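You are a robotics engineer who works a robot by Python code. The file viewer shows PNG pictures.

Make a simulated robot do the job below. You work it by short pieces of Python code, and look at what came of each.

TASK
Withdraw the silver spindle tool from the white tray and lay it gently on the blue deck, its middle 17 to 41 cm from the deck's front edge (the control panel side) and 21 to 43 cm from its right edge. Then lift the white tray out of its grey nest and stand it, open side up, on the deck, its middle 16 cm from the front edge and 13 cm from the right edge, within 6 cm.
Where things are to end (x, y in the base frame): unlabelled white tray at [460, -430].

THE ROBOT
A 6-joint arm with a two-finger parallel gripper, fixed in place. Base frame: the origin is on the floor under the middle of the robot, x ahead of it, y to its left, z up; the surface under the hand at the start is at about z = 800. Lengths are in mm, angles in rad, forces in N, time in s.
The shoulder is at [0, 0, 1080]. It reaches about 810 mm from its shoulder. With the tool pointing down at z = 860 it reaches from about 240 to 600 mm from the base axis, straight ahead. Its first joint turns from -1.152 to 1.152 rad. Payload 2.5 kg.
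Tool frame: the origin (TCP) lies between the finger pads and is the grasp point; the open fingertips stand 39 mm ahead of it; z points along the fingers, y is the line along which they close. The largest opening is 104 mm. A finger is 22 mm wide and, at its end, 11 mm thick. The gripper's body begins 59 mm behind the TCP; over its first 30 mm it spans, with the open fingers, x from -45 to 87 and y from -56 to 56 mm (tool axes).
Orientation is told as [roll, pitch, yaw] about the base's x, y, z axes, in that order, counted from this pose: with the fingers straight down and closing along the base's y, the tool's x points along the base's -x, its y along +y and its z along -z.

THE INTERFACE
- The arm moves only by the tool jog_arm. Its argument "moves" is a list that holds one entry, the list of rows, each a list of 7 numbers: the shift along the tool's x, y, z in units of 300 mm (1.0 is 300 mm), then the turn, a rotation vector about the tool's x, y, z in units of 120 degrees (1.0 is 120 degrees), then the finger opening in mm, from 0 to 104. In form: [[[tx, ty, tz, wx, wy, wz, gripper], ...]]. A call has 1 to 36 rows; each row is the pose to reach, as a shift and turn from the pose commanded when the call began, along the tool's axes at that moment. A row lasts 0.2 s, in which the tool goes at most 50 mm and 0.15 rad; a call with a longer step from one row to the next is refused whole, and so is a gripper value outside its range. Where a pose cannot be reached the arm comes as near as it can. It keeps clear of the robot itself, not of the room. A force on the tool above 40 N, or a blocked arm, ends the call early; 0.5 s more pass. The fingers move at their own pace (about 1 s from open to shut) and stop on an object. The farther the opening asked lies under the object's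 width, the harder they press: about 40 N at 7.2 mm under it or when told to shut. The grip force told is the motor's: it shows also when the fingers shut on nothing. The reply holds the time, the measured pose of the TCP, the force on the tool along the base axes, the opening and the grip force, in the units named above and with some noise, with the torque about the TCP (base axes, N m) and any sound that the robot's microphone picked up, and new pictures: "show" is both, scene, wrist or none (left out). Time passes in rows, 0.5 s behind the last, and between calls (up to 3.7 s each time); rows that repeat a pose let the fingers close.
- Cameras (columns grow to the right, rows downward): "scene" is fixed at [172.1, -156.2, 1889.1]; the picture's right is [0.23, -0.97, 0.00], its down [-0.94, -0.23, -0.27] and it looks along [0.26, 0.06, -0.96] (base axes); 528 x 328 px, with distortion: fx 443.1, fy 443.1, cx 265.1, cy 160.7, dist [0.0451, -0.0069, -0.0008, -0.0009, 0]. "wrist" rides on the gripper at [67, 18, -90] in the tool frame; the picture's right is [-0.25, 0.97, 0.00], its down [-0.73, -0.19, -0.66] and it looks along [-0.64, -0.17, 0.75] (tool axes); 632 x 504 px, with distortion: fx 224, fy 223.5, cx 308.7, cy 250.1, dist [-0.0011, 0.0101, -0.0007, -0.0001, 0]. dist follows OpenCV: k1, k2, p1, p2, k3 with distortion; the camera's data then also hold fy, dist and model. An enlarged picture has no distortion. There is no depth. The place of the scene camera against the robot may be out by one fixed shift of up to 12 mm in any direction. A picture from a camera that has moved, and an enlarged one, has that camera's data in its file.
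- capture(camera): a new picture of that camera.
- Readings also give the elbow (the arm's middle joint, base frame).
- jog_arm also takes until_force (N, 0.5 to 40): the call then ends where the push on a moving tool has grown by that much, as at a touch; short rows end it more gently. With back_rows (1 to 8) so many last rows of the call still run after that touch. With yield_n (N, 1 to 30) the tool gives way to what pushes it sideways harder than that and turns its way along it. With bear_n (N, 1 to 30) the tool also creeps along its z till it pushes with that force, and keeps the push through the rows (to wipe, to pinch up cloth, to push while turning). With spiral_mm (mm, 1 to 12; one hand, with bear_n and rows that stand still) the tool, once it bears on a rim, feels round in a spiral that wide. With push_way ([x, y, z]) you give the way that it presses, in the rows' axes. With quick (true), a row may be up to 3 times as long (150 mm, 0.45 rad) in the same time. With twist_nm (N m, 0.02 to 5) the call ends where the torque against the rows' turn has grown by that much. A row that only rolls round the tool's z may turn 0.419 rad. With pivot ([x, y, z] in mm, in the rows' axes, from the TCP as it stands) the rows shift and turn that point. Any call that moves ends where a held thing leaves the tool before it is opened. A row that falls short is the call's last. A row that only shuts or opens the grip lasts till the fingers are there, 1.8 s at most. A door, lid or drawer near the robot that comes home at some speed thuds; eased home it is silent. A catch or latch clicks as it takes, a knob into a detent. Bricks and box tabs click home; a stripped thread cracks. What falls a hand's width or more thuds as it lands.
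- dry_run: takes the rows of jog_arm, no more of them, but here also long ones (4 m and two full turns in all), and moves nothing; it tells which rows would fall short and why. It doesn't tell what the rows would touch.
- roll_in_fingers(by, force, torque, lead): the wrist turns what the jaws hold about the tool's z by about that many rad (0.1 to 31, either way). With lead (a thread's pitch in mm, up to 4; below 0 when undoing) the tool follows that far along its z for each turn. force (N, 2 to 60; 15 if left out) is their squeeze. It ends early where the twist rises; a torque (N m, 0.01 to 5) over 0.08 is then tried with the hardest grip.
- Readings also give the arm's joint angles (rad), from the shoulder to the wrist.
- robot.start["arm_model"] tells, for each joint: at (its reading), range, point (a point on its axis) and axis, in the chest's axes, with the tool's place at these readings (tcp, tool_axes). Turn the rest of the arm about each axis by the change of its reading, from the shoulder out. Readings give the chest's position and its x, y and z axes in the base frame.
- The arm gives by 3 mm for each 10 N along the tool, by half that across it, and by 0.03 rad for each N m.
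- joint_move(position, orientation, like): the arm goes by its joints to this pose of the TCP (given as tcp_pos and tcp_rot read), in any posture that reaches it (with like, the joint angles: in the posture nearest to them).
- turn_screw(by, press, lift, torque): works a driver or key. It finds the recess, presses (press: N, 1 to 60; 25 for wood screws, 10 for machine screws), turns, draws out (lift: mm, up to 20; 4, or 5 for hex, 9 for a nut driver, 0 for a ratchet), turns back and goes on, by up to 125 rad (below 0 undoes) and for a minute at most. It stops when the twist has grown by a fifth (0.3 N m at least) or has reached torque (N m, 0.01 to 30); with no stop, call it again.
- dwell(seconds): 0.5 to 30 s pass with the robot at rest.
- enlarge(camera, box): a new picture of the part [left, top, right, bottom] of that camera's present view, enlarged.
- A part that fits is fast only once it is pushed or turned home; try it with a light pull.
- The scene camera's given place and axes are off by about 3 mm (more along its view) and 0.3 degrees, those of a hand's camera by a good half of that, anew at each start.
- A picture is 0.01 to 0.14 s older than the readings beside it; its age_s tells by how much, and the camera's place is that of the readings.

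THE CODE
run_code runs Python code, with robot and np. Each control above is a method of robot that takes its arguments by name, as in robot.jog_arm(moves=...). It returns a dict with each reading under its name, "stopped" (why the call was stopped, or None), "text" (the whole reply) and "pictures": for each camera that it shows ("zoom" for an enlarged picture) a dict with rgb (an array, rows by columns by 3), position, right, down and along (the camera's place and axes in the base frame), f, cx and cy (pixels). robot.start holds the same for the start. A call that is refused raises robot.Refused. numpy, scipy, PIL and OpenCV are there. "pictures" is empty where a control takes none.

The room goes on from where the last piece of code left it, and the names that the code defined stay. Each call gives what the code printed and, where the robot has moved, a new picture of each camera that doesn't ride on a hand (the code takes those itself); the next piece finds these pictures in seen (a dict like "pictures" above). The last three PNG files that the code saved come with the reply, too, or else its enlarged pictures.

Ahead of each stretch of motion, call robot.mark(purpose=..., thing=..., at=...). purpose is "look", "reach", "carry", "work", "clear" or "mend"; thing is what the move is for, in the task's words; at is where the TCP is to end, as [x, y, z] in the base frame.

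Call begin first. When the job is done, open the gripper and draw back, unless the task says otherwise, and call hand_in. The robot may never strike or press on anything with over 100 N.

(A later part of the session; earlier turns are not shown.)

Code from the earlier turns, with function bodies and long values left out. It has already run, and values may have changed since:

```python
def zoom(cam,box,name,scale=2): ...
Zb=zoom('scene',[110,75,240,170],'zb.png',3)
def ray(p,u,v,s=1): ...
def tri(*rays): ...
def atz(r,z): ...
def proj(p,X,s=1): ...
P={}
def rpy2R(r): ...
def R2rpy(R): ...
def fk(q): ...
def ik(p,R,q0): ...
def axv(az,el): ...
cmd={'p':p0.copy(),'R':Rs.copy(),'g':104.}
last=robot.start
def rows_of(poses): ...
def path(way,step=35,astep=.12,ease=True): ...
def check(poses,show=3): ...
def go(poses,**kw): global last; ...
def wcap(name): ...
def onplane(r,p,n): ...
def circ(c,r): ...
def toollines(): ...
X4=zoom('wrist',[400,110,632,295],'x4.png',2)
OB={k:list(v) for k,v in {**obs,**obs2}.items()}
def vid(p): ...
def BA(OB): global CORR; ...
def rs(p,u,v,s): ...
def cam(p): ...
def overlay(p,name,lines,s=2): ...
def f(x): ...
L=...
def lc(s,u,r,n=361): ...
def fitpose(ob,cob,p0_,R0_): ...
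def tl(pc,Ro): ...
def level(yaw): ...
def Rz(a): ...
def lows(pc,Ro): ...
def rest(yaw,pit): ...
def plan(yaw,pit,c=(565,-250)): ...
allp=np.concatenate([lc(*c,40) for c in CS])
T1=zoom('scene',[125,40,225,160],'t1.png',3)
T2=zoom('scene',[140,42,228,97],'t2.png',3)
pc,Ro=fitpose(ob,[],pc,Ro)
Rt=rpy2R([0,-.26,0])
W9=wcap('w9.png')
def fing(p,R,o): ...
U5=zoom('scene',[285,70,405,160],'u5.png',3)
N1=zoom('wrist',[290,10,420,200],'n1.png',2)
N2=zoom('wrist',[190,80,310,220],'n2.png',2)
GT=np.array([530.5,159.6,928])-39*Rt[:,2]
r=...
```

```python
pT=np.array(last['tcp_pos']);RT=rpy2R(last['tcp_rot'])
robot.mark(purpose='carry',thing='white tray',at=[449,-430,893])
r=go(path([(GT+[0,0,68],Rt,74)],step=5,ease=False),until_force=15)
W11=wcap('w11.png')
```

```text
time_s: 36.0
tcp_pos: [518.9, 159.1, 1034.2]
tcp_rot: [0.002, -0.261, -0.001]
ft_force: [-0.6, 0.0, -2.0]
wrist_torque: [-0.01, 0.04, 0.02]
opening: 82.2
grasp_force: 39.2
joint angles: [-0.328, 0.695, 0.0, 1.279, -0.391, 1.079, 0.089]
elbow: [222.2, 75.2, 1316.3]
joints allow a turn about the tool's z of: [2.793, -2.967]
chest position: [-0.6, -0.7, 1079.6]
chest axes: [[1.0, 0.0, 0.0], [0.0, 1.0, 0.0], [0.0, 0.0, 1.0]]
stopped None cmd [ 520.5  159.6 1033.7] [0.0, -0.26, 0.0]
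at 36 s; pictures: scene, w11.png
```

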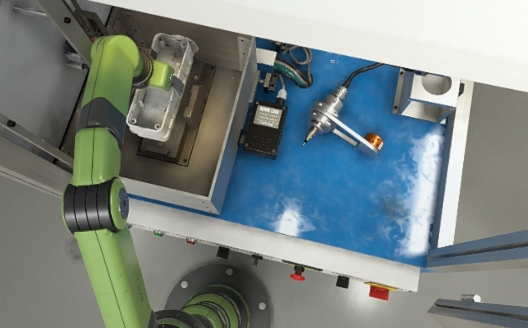

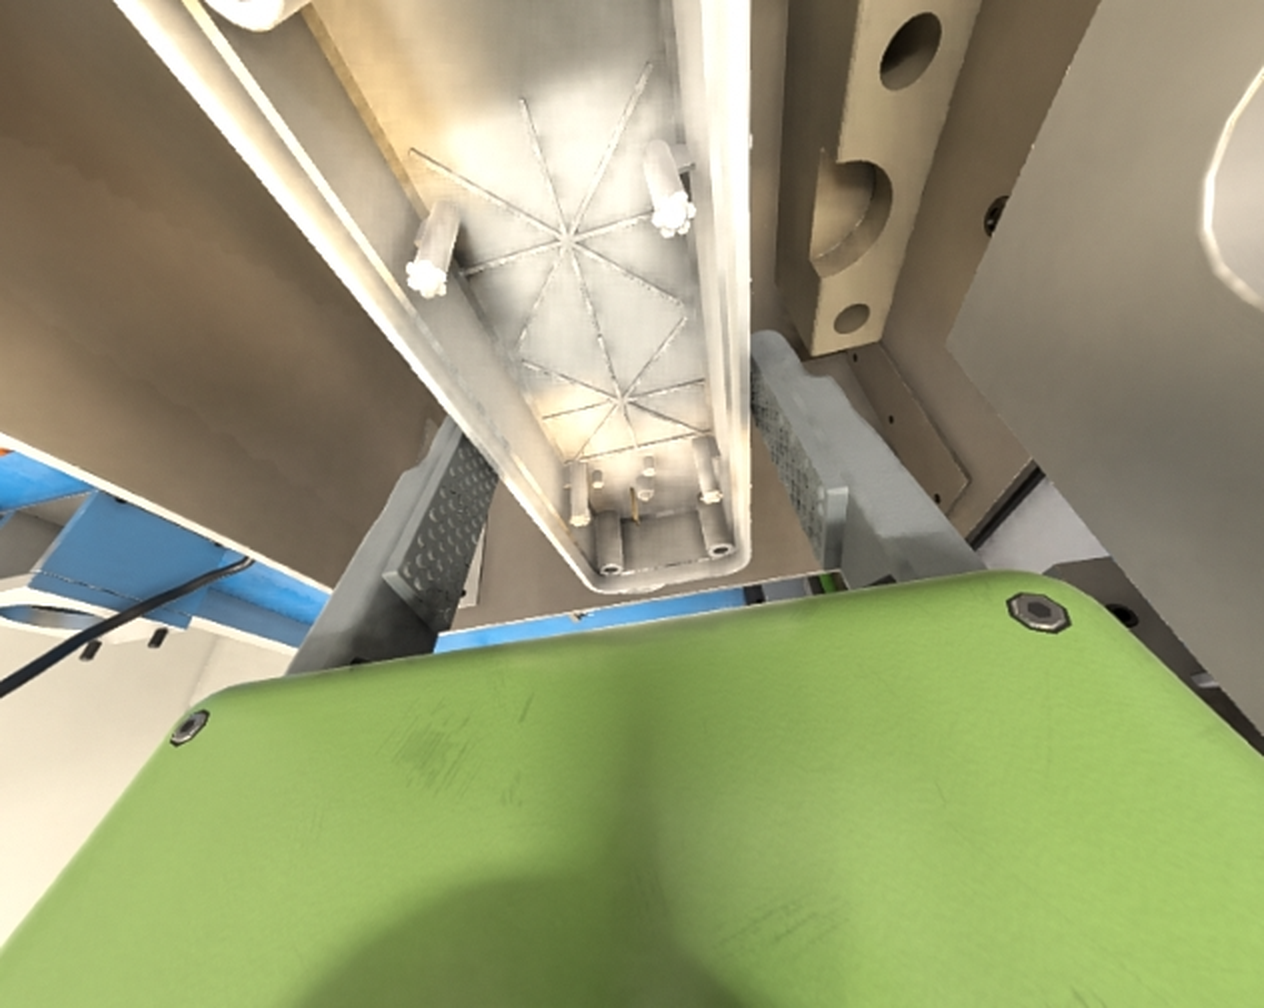

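```python
M1=zoom('scene',[115,25,235,170],'m1.png',3)
for uv in [(1218,795),(1160,890),(1125,947)]: print('orange edge',atz(rs(U5,*uv,3),823))
PT=np.array([449,-430,893.])
ps=path([(np.array([492,110,1118.]),Rt,74),(np.array([470,20,1138.]),Rt,74),(np.array([455,-110,1132.]),Rt,74),(np.array([449,-350,1030.]),Rt,74),(PT+[0,2,62],Rt,74),(PT+[0,0,18],Rt,74)],step=34)
check(ps,1)
fp=[[342,-474,799],[578,-474,799],[578,-386,799],[342,-386,799],[342,-474,799]]
overlay(seen['scene'],'o.png',[(fp,'red')],3)
```

```text
m1.png (328, 528, 3) 1008.4 467.8 307.1
orange edge [ 573.7 -368.   823. ]
orange edge [ 548.3 -358.9  823. ]
orange edge [ 533.1 -353.4  823. ]
0 [ 517.  156. 1046.] [-0.33, 0.68, 0.0, 1.27, -0.4, 1.12, 0.07] 0.0 wrist [ 464.  156. 1248.]
1 [ 510.  148. 1071.] [-0.31, 0.63, 0.0, 1.27, -0.42, 1.18, 0.03] 0.0 wrist [ 457.  148. 1272.]
2 [ 501.  132. 1099.] [-0.29, 0.56, 0.0, 1.27, -0.43, 1.24, -0.03] 0.0 wrist [ 448.  132. 1300.]
3 [ 491.  108. 1119.] [-0.24, 0.5, 0.0, 1.31, -0.42, 1.28, -0.09] 0.0 wrist [ 438.  108. 1321.]
4 [ 482.   77. 1130.] [-0.18, 0.44, 0.0, 1.36, -0.41, 1.28, -0.16] 0.0 wrist [ 428.   77. 1331.]
5 [ 475.   45. 1136.] [-0.11, 0.4, 0.0, 1.4, -0.39, 1.27, -0.24] 0.0 wrist [ 421.   45. 1338.]
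6 [ 469.   13. 1138.] [-0.03, 0.38, 0.0, 1.43, -0.36, 1.26, -0.32] 0.0 wrist [ 415.   12. 1339.]
7 [ 464.  -21. 1137.] [0.05, 0.36, 0.0, 1.46, -0.33, 1.25, -0.4] 0.0 wrist [ 410.  -21. 1339.]
8 [ 460.  -54. 1136.] [0.13, 0.36, 0.0, 1.47, -0.31, 1.24, -0.49] 0.0 wrist [ 406.  -54. 1337.]
9 [ 456.  -87. 1134.] [0.21, 0.37, 0.0, 1.46, -0.28, 1.24, -0.58] 0.0 wrist [ 403.  -87. 1335.]
10 [ 455. -120. 1131.] [0.29, 0.39, 0.0, 1.44, -0.26, 1.25, -0.67] 0.0 wrist [ 401. -120. 1332.]
11 [ 453. -153. 1125.] [0.37, 0.42, 0.0, 1.41, -0.24, 1.26, -0.75] 0.0 wrist [ 400. -153. 1326.]
12 [ 452. -185. 1116.] [0.44, 0.46, 0.0, 1.38, -0.22, 1.26, -0.83] 0.0 wrist [ 399. -185. 1317.]
13 [ 451. -217. 1104.] [0.5, 0.51, 0.0, 1.34, -0.21, 1.25, -0.9] 0.0 wrist [ 398. -217. 1305.]
14 [ 450. -247. 1090.] [0.56, 0.57, 0.0, 1.29, -0.19, 1.25, -0.96] 0.0 wrist [ 397. -247. 1291.]
15 [ 450. -277. 1074.] [0.61, 0.63, 0.0, 1.24, -0.18, 1.25, -1.02] 0.0 wrist [ 396. -277. 1276.]
16 [ 449. -306. 1058.] [0.66, 0.7, 0.0, 1.17, -0.17, 1.25, -1.08] 0.0 wrist [ 396. -306. 1259.]
17 [ 449. -334. 1040.] [0.7, 0.78, 0.0, 1.09, -0.16, 1.27, -1.13] 0.0 wrist [ 395. -334. 1242.]
18 [ 449. -362. 1022.] [0.74, 0.87, 0.0, 0.99, -0.17, 1.3, -1.18] 0.0 wrist [ 395. -362. 1224.]
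19 [ 449. -390. 1003.] [0.78, 0.97, 0.0, 0.85, -0.18, 1.35, -1.23] 0.0 wrist [ 395. -390. 1205.]
20 [ 449. -415.  981.] [0.81, 1.08, 0.0, 0.7, -0.2, 1.4, -1.27] 0.0 wrist [ 395. -415. 1183.]
21 [ 449. -428.  951.] [0.83, 1.16, 0.0, 0.63, -0.19, 1.39, -1.28] 0.0 wrist [ 395. -428. 1153.]
22 [ 449. -430.  924.] [0.83, 1.2, 0.0, 0.66, -0.16, 1.32, -1.27] 0.0 wrist [ 395. -430. 1126.]
23 [ 449. -430.  911.] [0.83, 1.21, 0.0, 0.67, -0.14, 1.28, -1.27] 0.0 wrist [ 395. -430. 1112.]
every row is in reach
at 36 s; pictures: scene, m1.png, o.png
```

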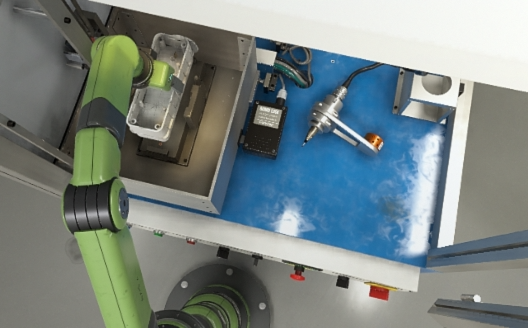

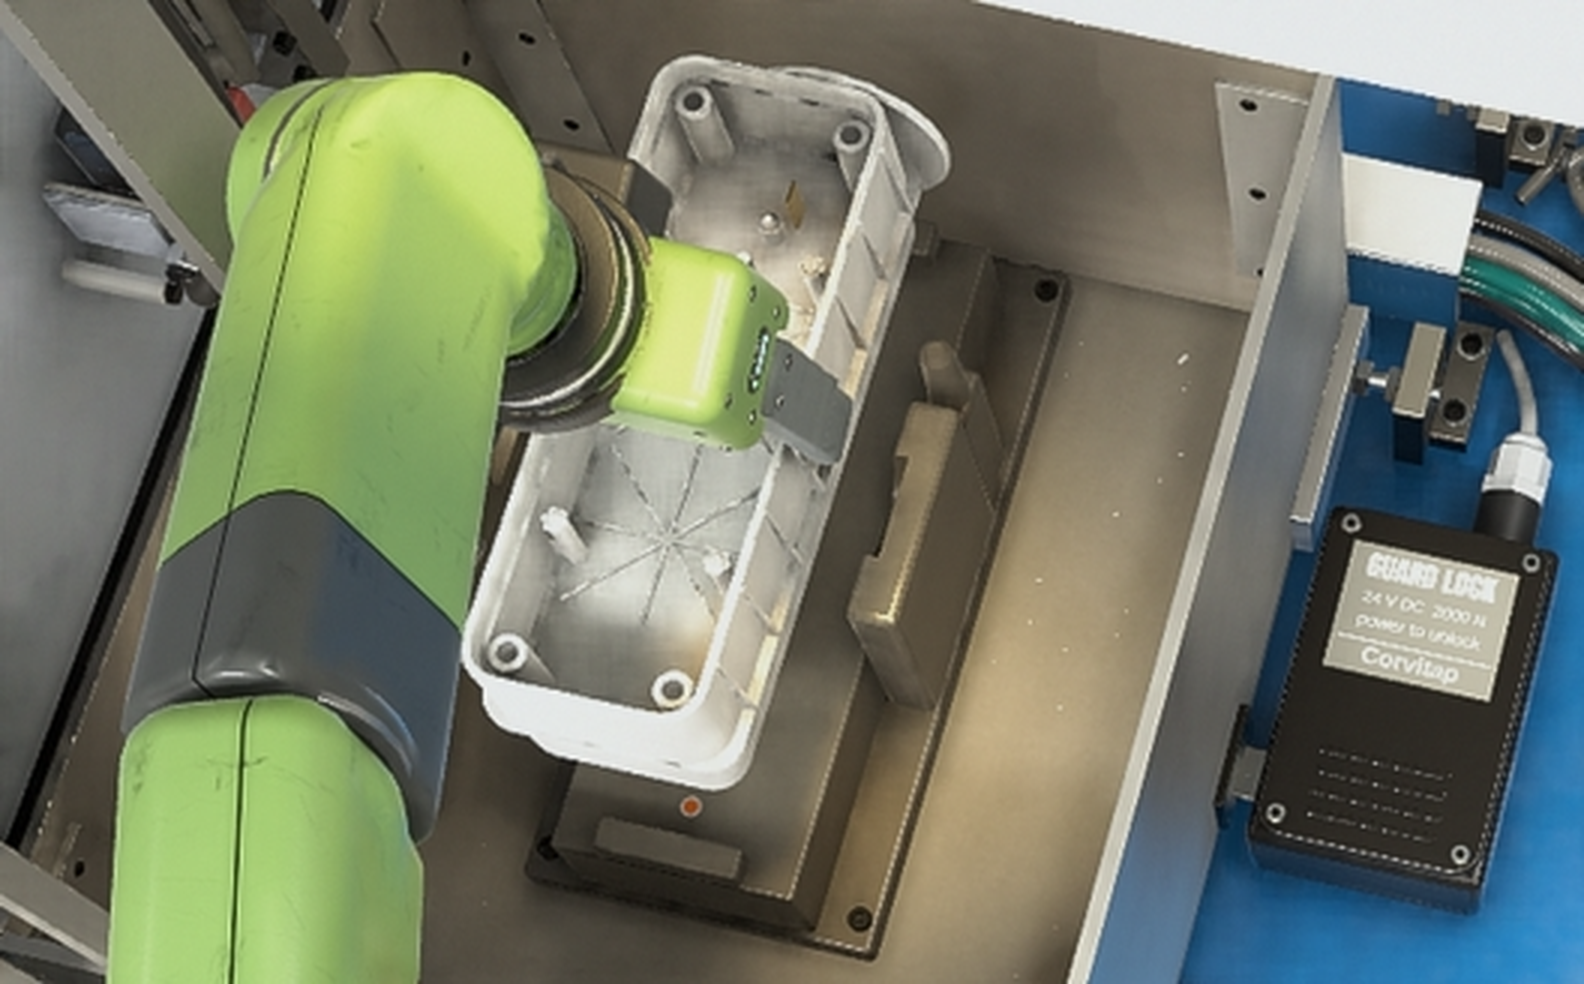

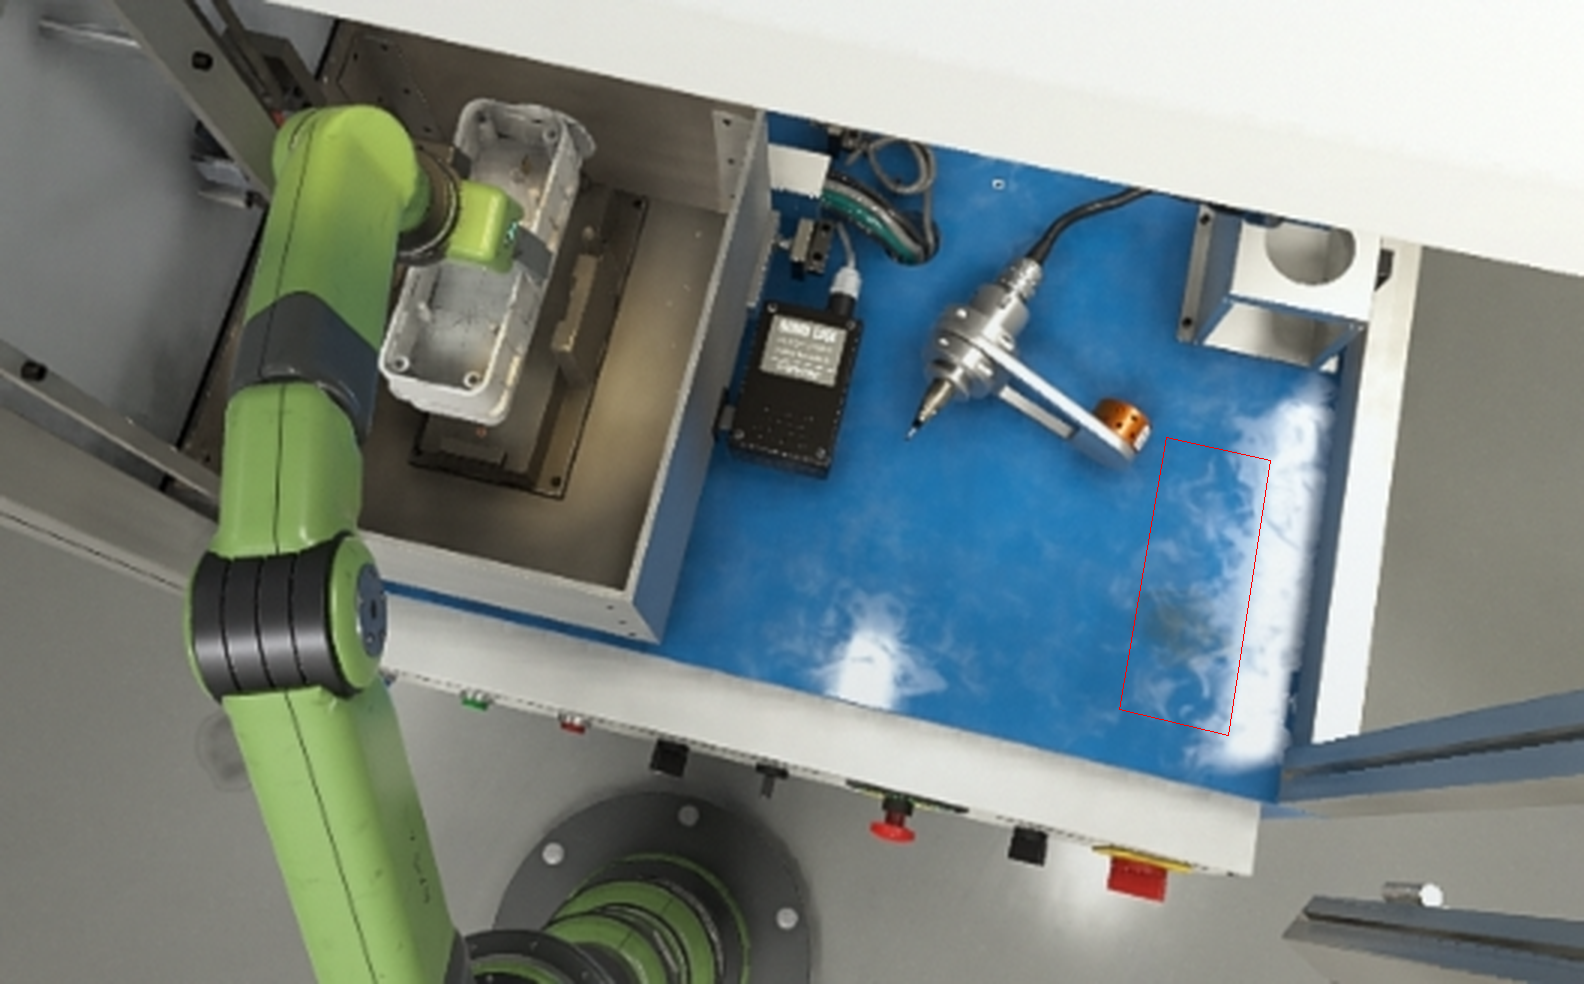

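```python
PT=np.array([447,-433,893.])
ps=path([(np.array([492,110,1118.]),Rt,74),(np.array([470,20,1138.]),Rt,74),(np.array([455,-110,1132.]),Rt,74),(np.array([448,-350,1030.]),Rt,74),(PT+[0,2,64],Rt,74),(PT+[0,0,12],Rt,74)],step=34)
robot.mark(purpose='carry',thing='white tray',at=PT.tolist())
r=go(ps)
if not r['stopped'] and r['ft_force'][2]<-.5:
    r=go(path([(PT+[0,0,-4],Rt,74)],step=2,ease=False),until_force=3.5)
W12=wcap('w12.png')
M2=zoom('scene',[340,120,460,260],'m2.png',3)
```

```text
time_s: 41.3
tcp_pos: [447.5, -433.5, 903.6]
tcp_rot: [0.002, -0.263, -0.003]
ft_force: [0.2, 0.7, -2.4]
wrist_torque: [0.0, 0.0, -0.01]
opening: 82.2
grasp_force: 39.1
joint angles: [0.834, 1.237, 0.0, 0.648, -0.136, 1.285, -1.278]
elbow: [213.0, -239.1, 1162.8]
joints allow a turn about the tool's z of: [4.189, -1.745]
chest position: [-0.6, -0.7, 1079.6]
chest axes: [[1.0, 0.0, 0.0], [0.0, 1.0, 0.0], [0.0, 0.0, 1.0]]
stopped None cmd [ 447. -433.  905.] [0.0, -0.26, 0.0]
time_s: 43.2
tcp_pos: [447.6, -431.4, 888.3]
tcp_rot: [0.002, -0.263, -0.003]
ft_force: [-0.8, -0.3, -2.4]
wrist_torque: [0.03, -0.03, 0.0]
opening: 82.2
grasp_force: 39.4
joint angles: [0.833, 1.251, 0.0, 0.674, -0.113, 1.236, -1.271]
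elbow: [216.7, -238.4, 1157.9]
joints allow a turn about the tool's z of: [4.189, -1.745]
chest position: [-0.6, -0.7, 1079.6]
chest axes: [[1.0, 0.0, 0.0], [0.0, 1.0, 0.0], [0.0, 0.0, 1.0]]
stopped None cmd [ 447. -433.  889.] [0.0, -0.26, 0.0]
m2.png (328, 528, 3) 1041.7 -51.4 95.4
at 43 s; pictures: scene, w12.png, m2.png
```

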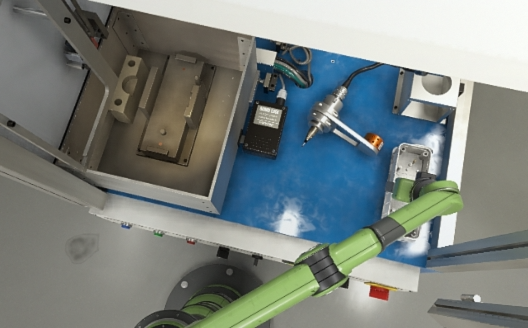

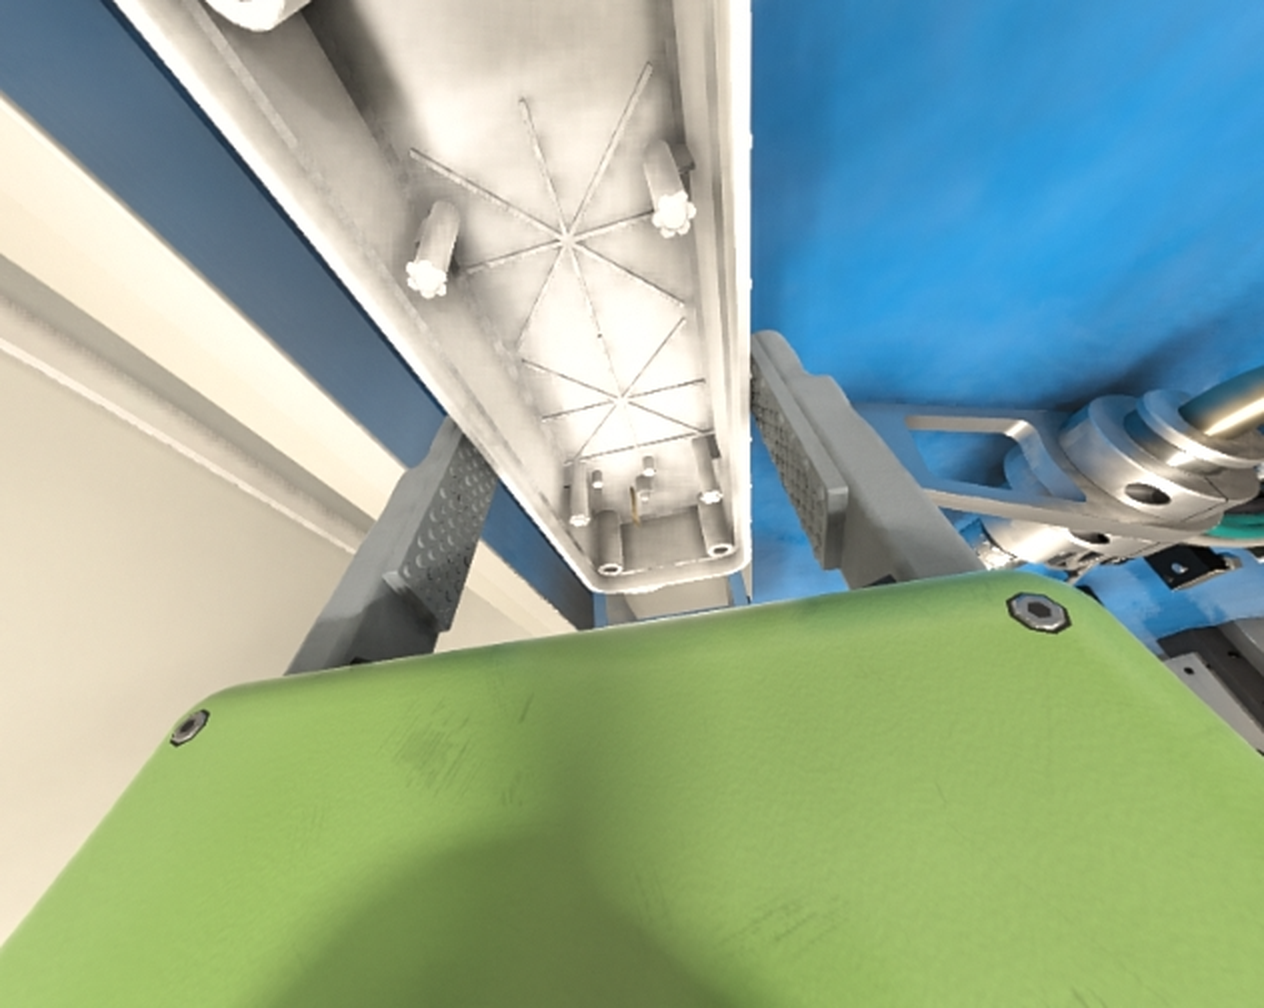

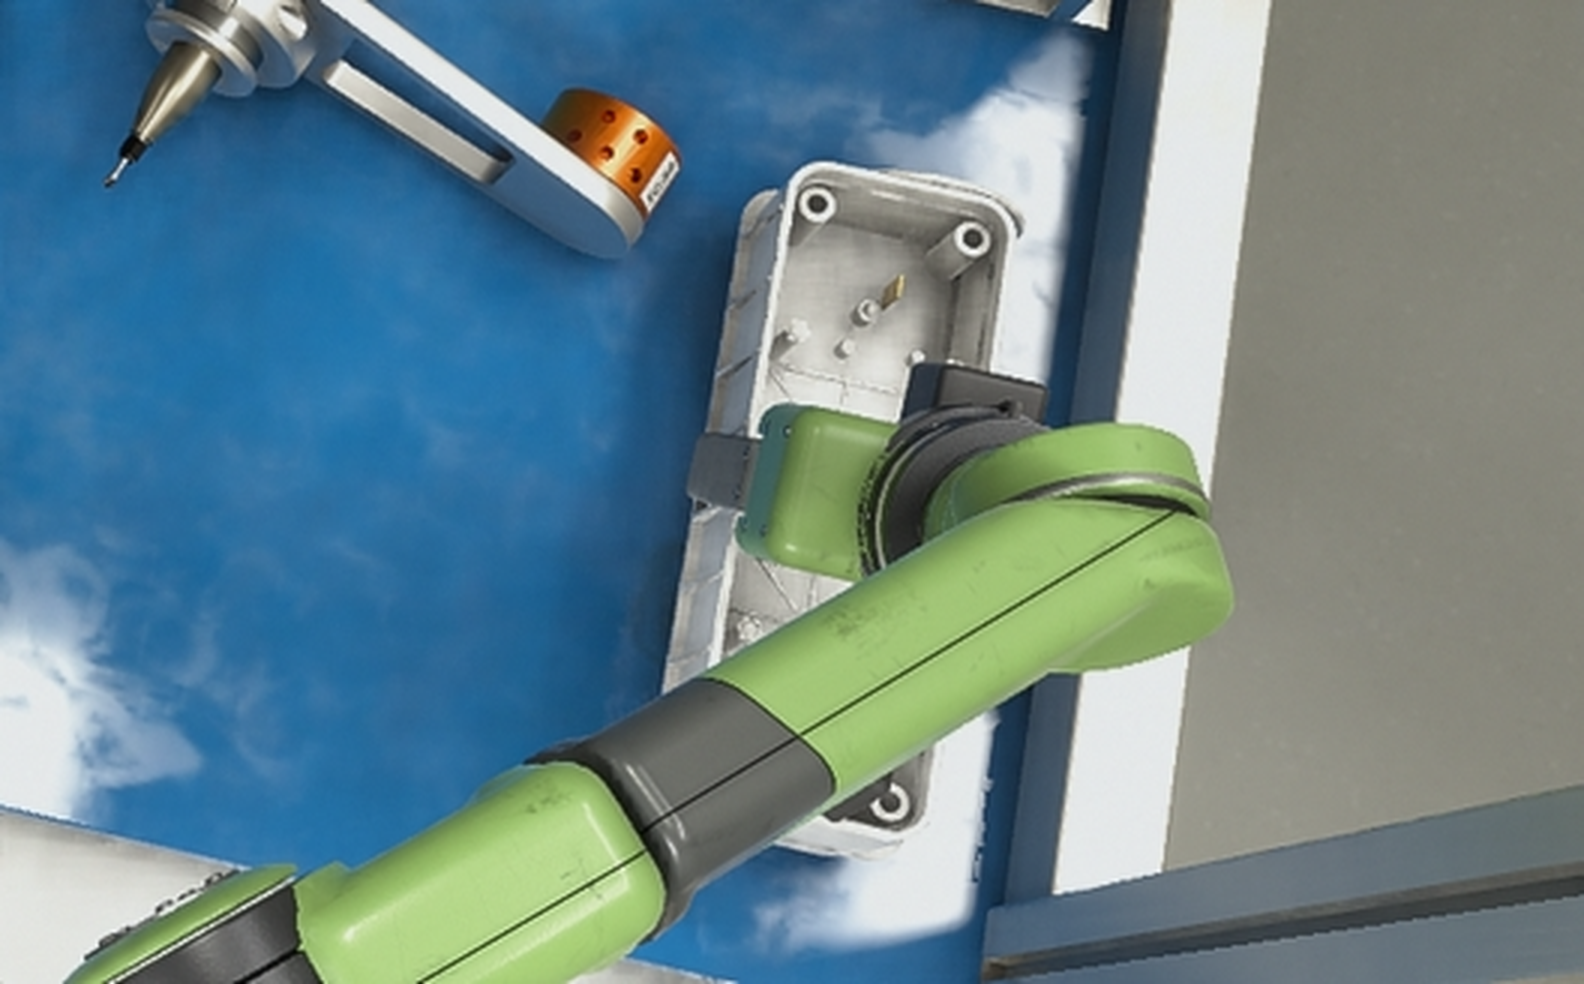

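```python
robot.mark(purpose='carry',thing='white tray',at=[447,-433,878])
r=go(path([(PT+[0,0,-26],Rt,74)],step=2,ease=False),until_force=3.5)
W13=wcap('w13.png')
```

```text
time_s: 44.3
tcp_pos: [447.9, -431.2, 888.2]
tcp_rot: [0.002, -0.263, -0.003]
ft_force: [-0.6, -0.2, -1.8]
wrist_torque: [0.04, 0.01, 0.0]
opening: 82.2
grasp_force: 39.2
joint angles: [0.833, 1.251, 0.0, 0.672, -0.115, 1.236, -1.271]
elbow: [217.6, -237.5, 1152.7]
joints allow a turn about the tool's z of: [4.189, -1.745]
chest position: [-0.6, -0.7, 1079.6]
chest axes: [[1.0, 0.0, 0.0], [0.0, 1.0, 0.0], [0.0, 0.0, 1.0]]
stopped in row 3: the force on the tool changed by as much as was asked; the commanded pose now lies on the row's line, as far along as the tool got
stopped stopped in row 3: the force on the tool changed by as much as was asked; the commanded pose now lies on the row's line, as far along as the tool got cmd [ 447.9 -431.2  888.2] [0.002, -0.263, -0.003]
at 44 s; pictures: scene, w13.png
```

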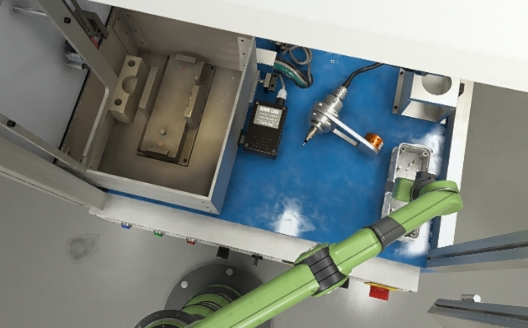

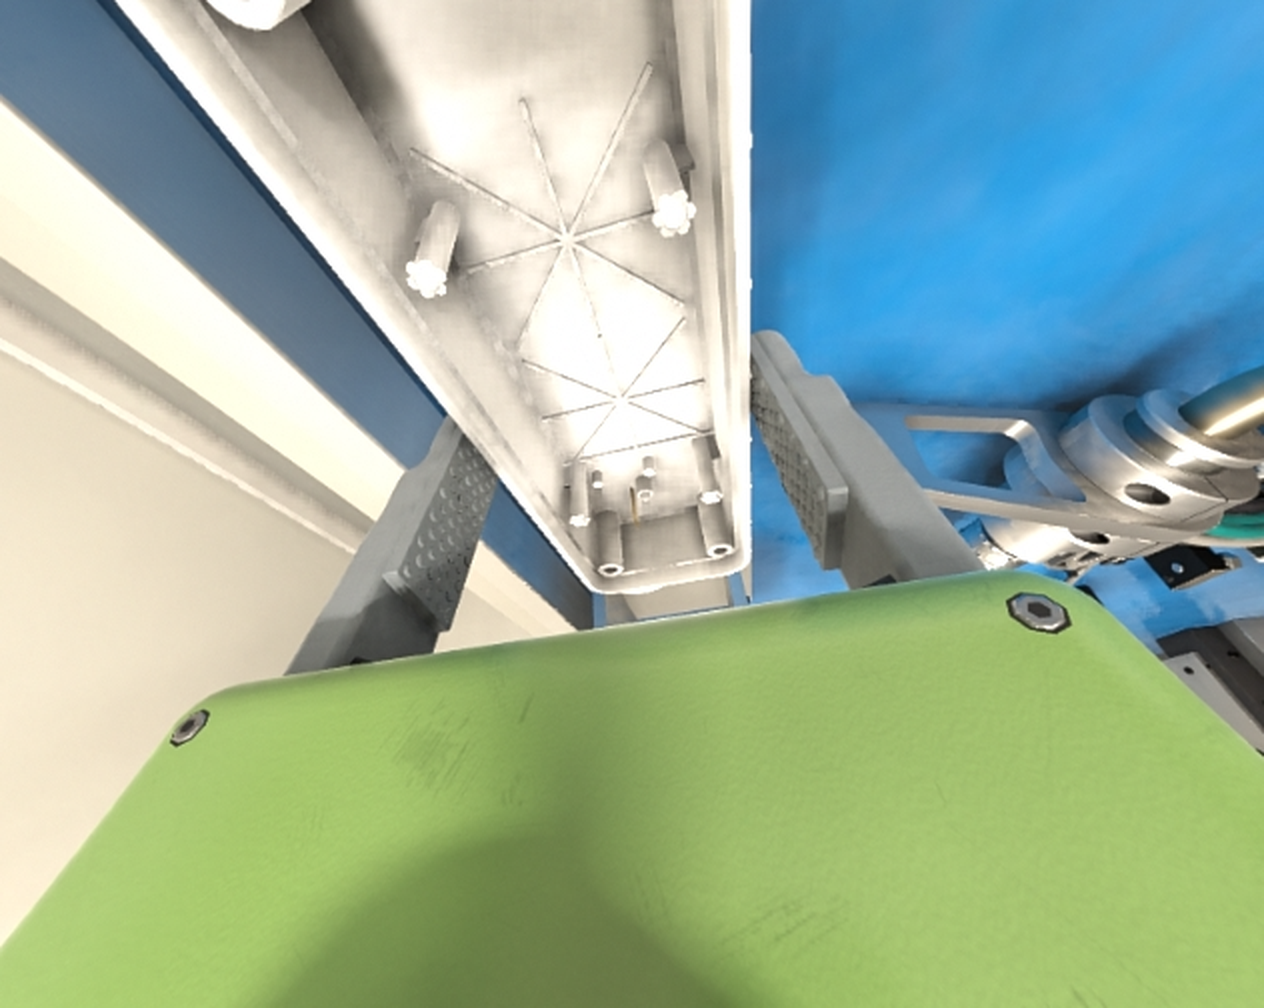

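```python
pe=cmd['p']+[0,0,-.7];Re=cmd['R']
END=np.array([410,-385,1020.])
robot.mark(purpose='clear',thing='white tray',at=END.tolist())
r=go([(pe,Re,104)])
if r['opening']>98:
    r=go(path([(pe+[-5,0,45],Re,104),(END,Re,104)],step=28))
W14=wcap('w14.png')
E1=zoom('scene',[290,60,460,280],'e1.png',3)
```

```text
time_s: 45.0
tcp_pos: [446.5, -433.1, 887.6]
tcp_rot: [0.002, -0.263, -0.003]
ft_force: [0.1, -0.3, 0.4]
wrist_torque: [0.0, 0.02, -0.01]
opening: 103.7
grasp_force: 0.0
joint angles: [0.834, 1.251, 0.0, 0.675, -0.113, 1.234, -1.272]
elbow: [213.0, -239.9, 1160.0]
joints allow a turn about the tool's z of: [4.189, -1.745]
chest position: [-0.6, -0.7, 1079.6]
chest axes: [[1.0, 0.0, 0.0], [0.0, 1.0, 0.0], [0.0, 0.0, 1.0]]
stopped None cmd [ 447.9 -431.2  887.5] [0.002, -0.263, -0.003]
time_s: 47.0
tcp_pos: [410.8, -387.0, 1020.1]
tcp_rot: [0.004, -0.264, -0.001]
ft_force: [0.3, 0.7, -0.1]
wrist_torque: [0.02, -0.04, 0.03]
opening: 103.7
grasp_force: 0.0
joint angles: [0.827, 0.827, 0.0, 1.077, -0.126, 1.258, -1.267]
elbow: [178.7, -189.3, 1282.8]
joints allow a turn about the tool's z of: [4.189, -1.745]
chest position: [-0.6, -0.7, 1079.6]
chest axes: [[1.0, 0.0, 0.0], [0.0, 1.0, 0.0], [0.0, 0.0, 1.0]]
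stopped None cmd [ 410. -385. 1020.] [0.002, -0.263, -0.003]
e1.png (328, 528, 3) 663.3 124.2 150.2
at 47 s; pictures: scene, w14.png, e1.png
```

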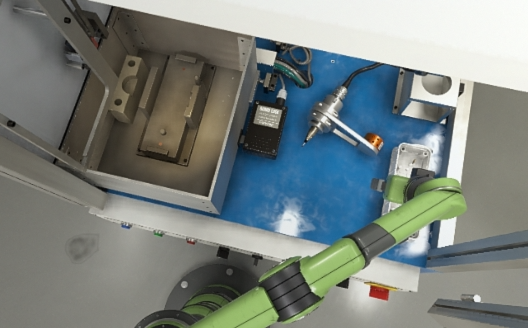

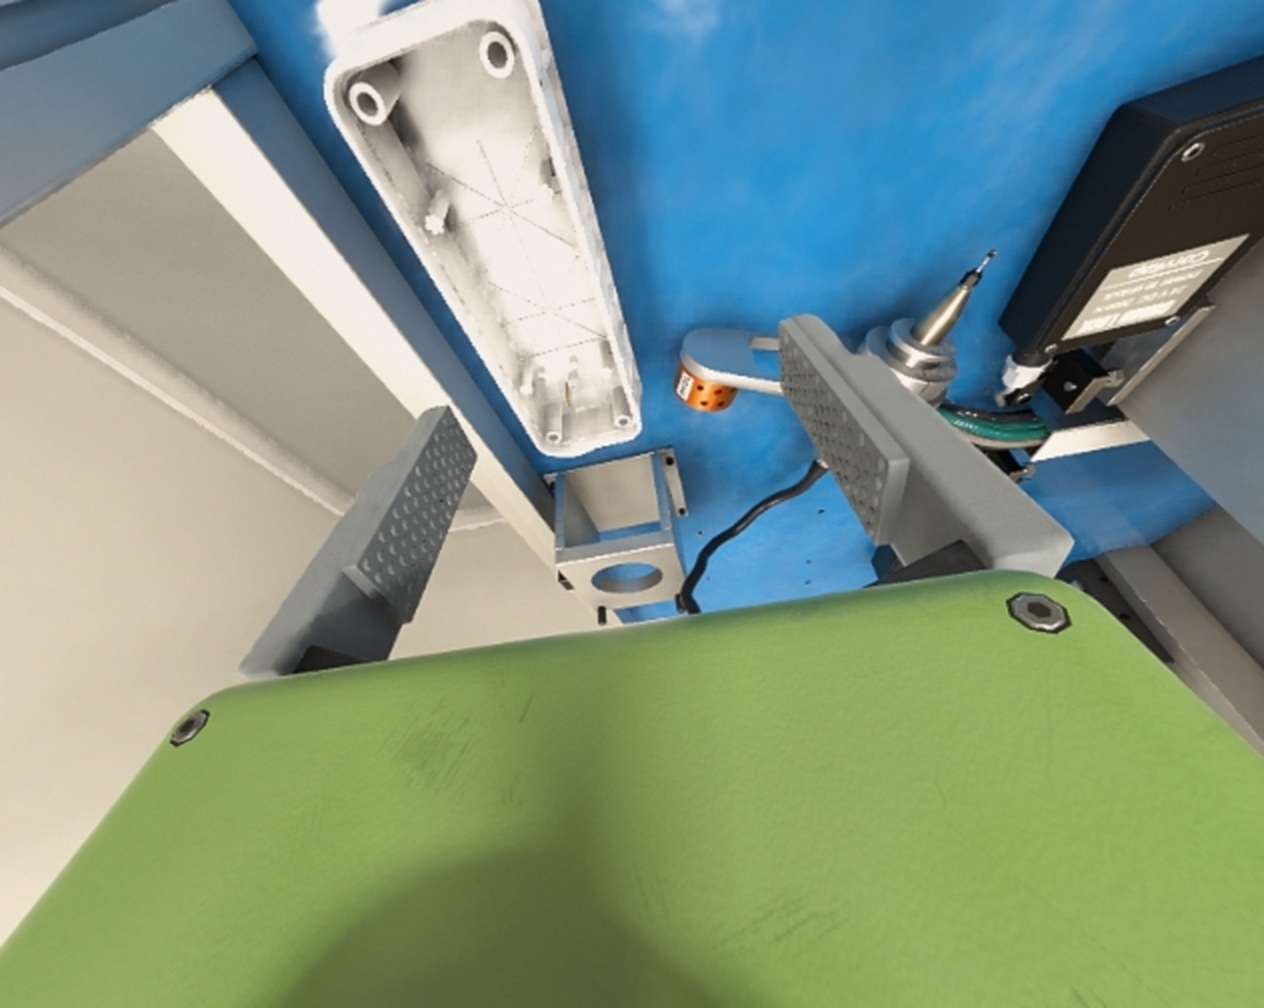

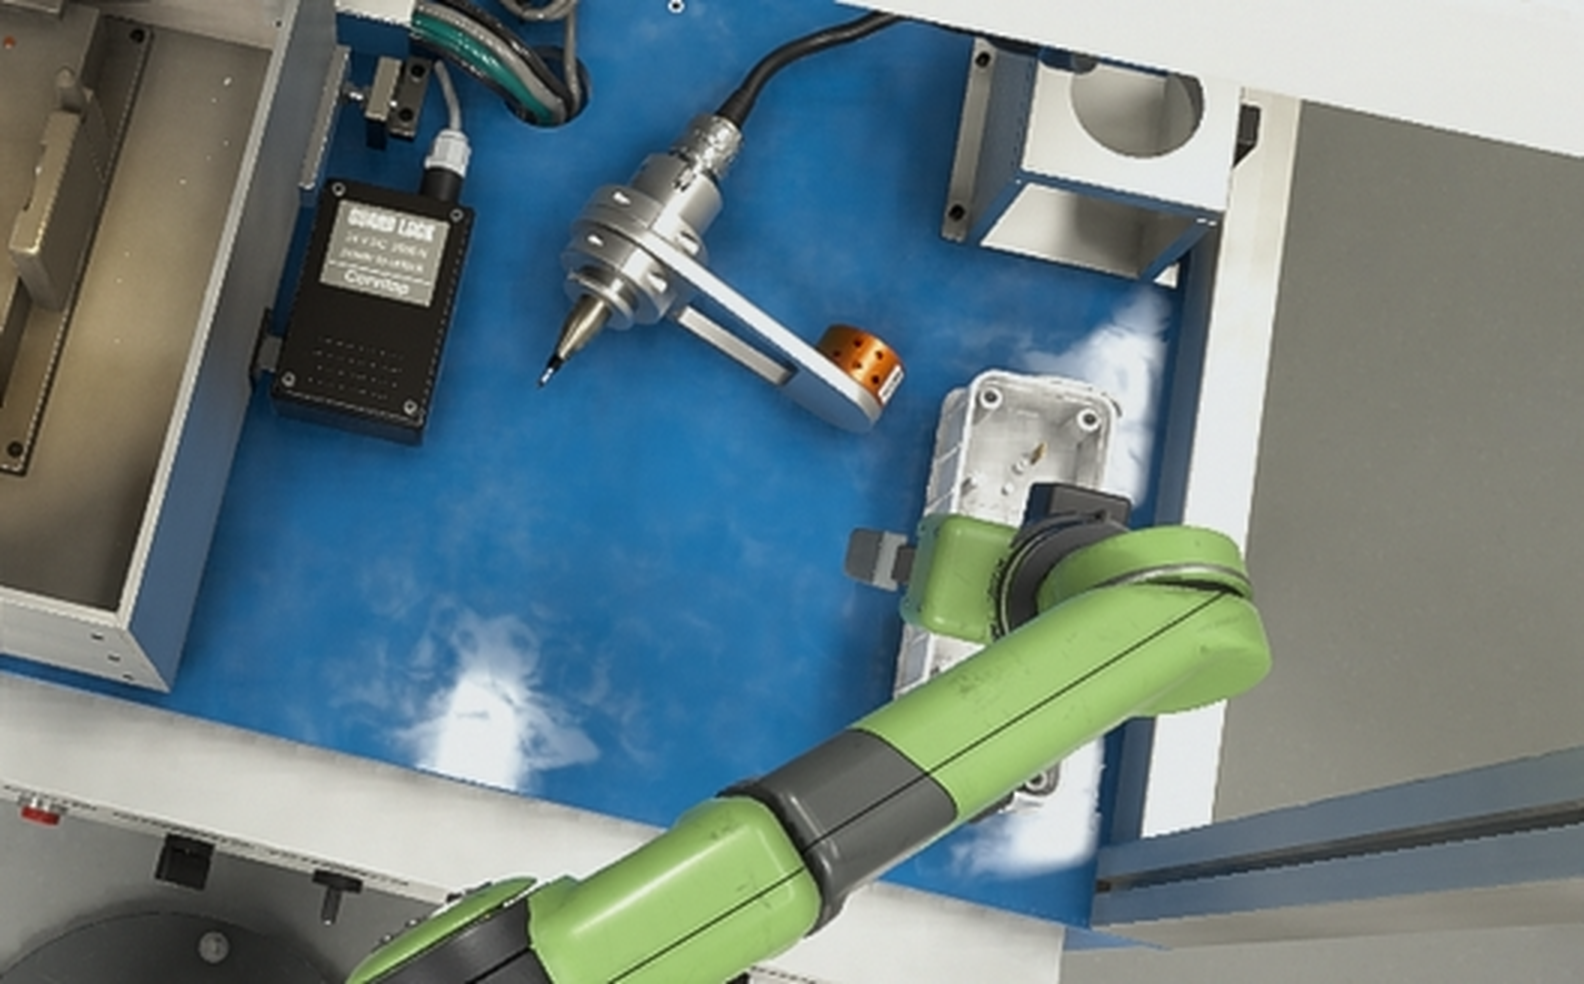

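```python
b=np.array([atz(rs(W14,*uv,2),860.3) for uv in[(368,103),(497,54),(553,437),(622,421)]]);print(b,'tray middle',b.mean(0))
print('scene',[atz(rs(E1,*uv,3),860.3) for uv in[(991,398),(1089,419),(1038,779)]])
print('tool tip',*tri(rs(E1,541,384,3),rs(W14,992,253,2)),'expected',pc+Ro@L['tip'])
X=pc+allp@Ro.T;print('tool box middle',(X.min(0)+X.max(0))/2)
```

```text
[[ 357.  -459.7  860.3]
 [ 357.1 -406.7  860.3]
 [ 552.5 -460.4  860.3]
 [ 552.3 -407.7  860.3]] tray middle [ 454.7 -433.6  860.3]
scene [array([ 555.2, -407.9,  860.3]), array([ 555.7, -460.8,  860.3]), array([ 359.4, -462.4,  860.3])]
tool tip [ 514.6 -171.   832.8] [1.1 1.1] expected [ 514.8 -171.5  836. ]
tool box middle [ 616.6 -266.4  839.6]
at 47 s; pictures: none, as the robot has not moved
```

Request:
hand_in()

```text
Handed in.
```

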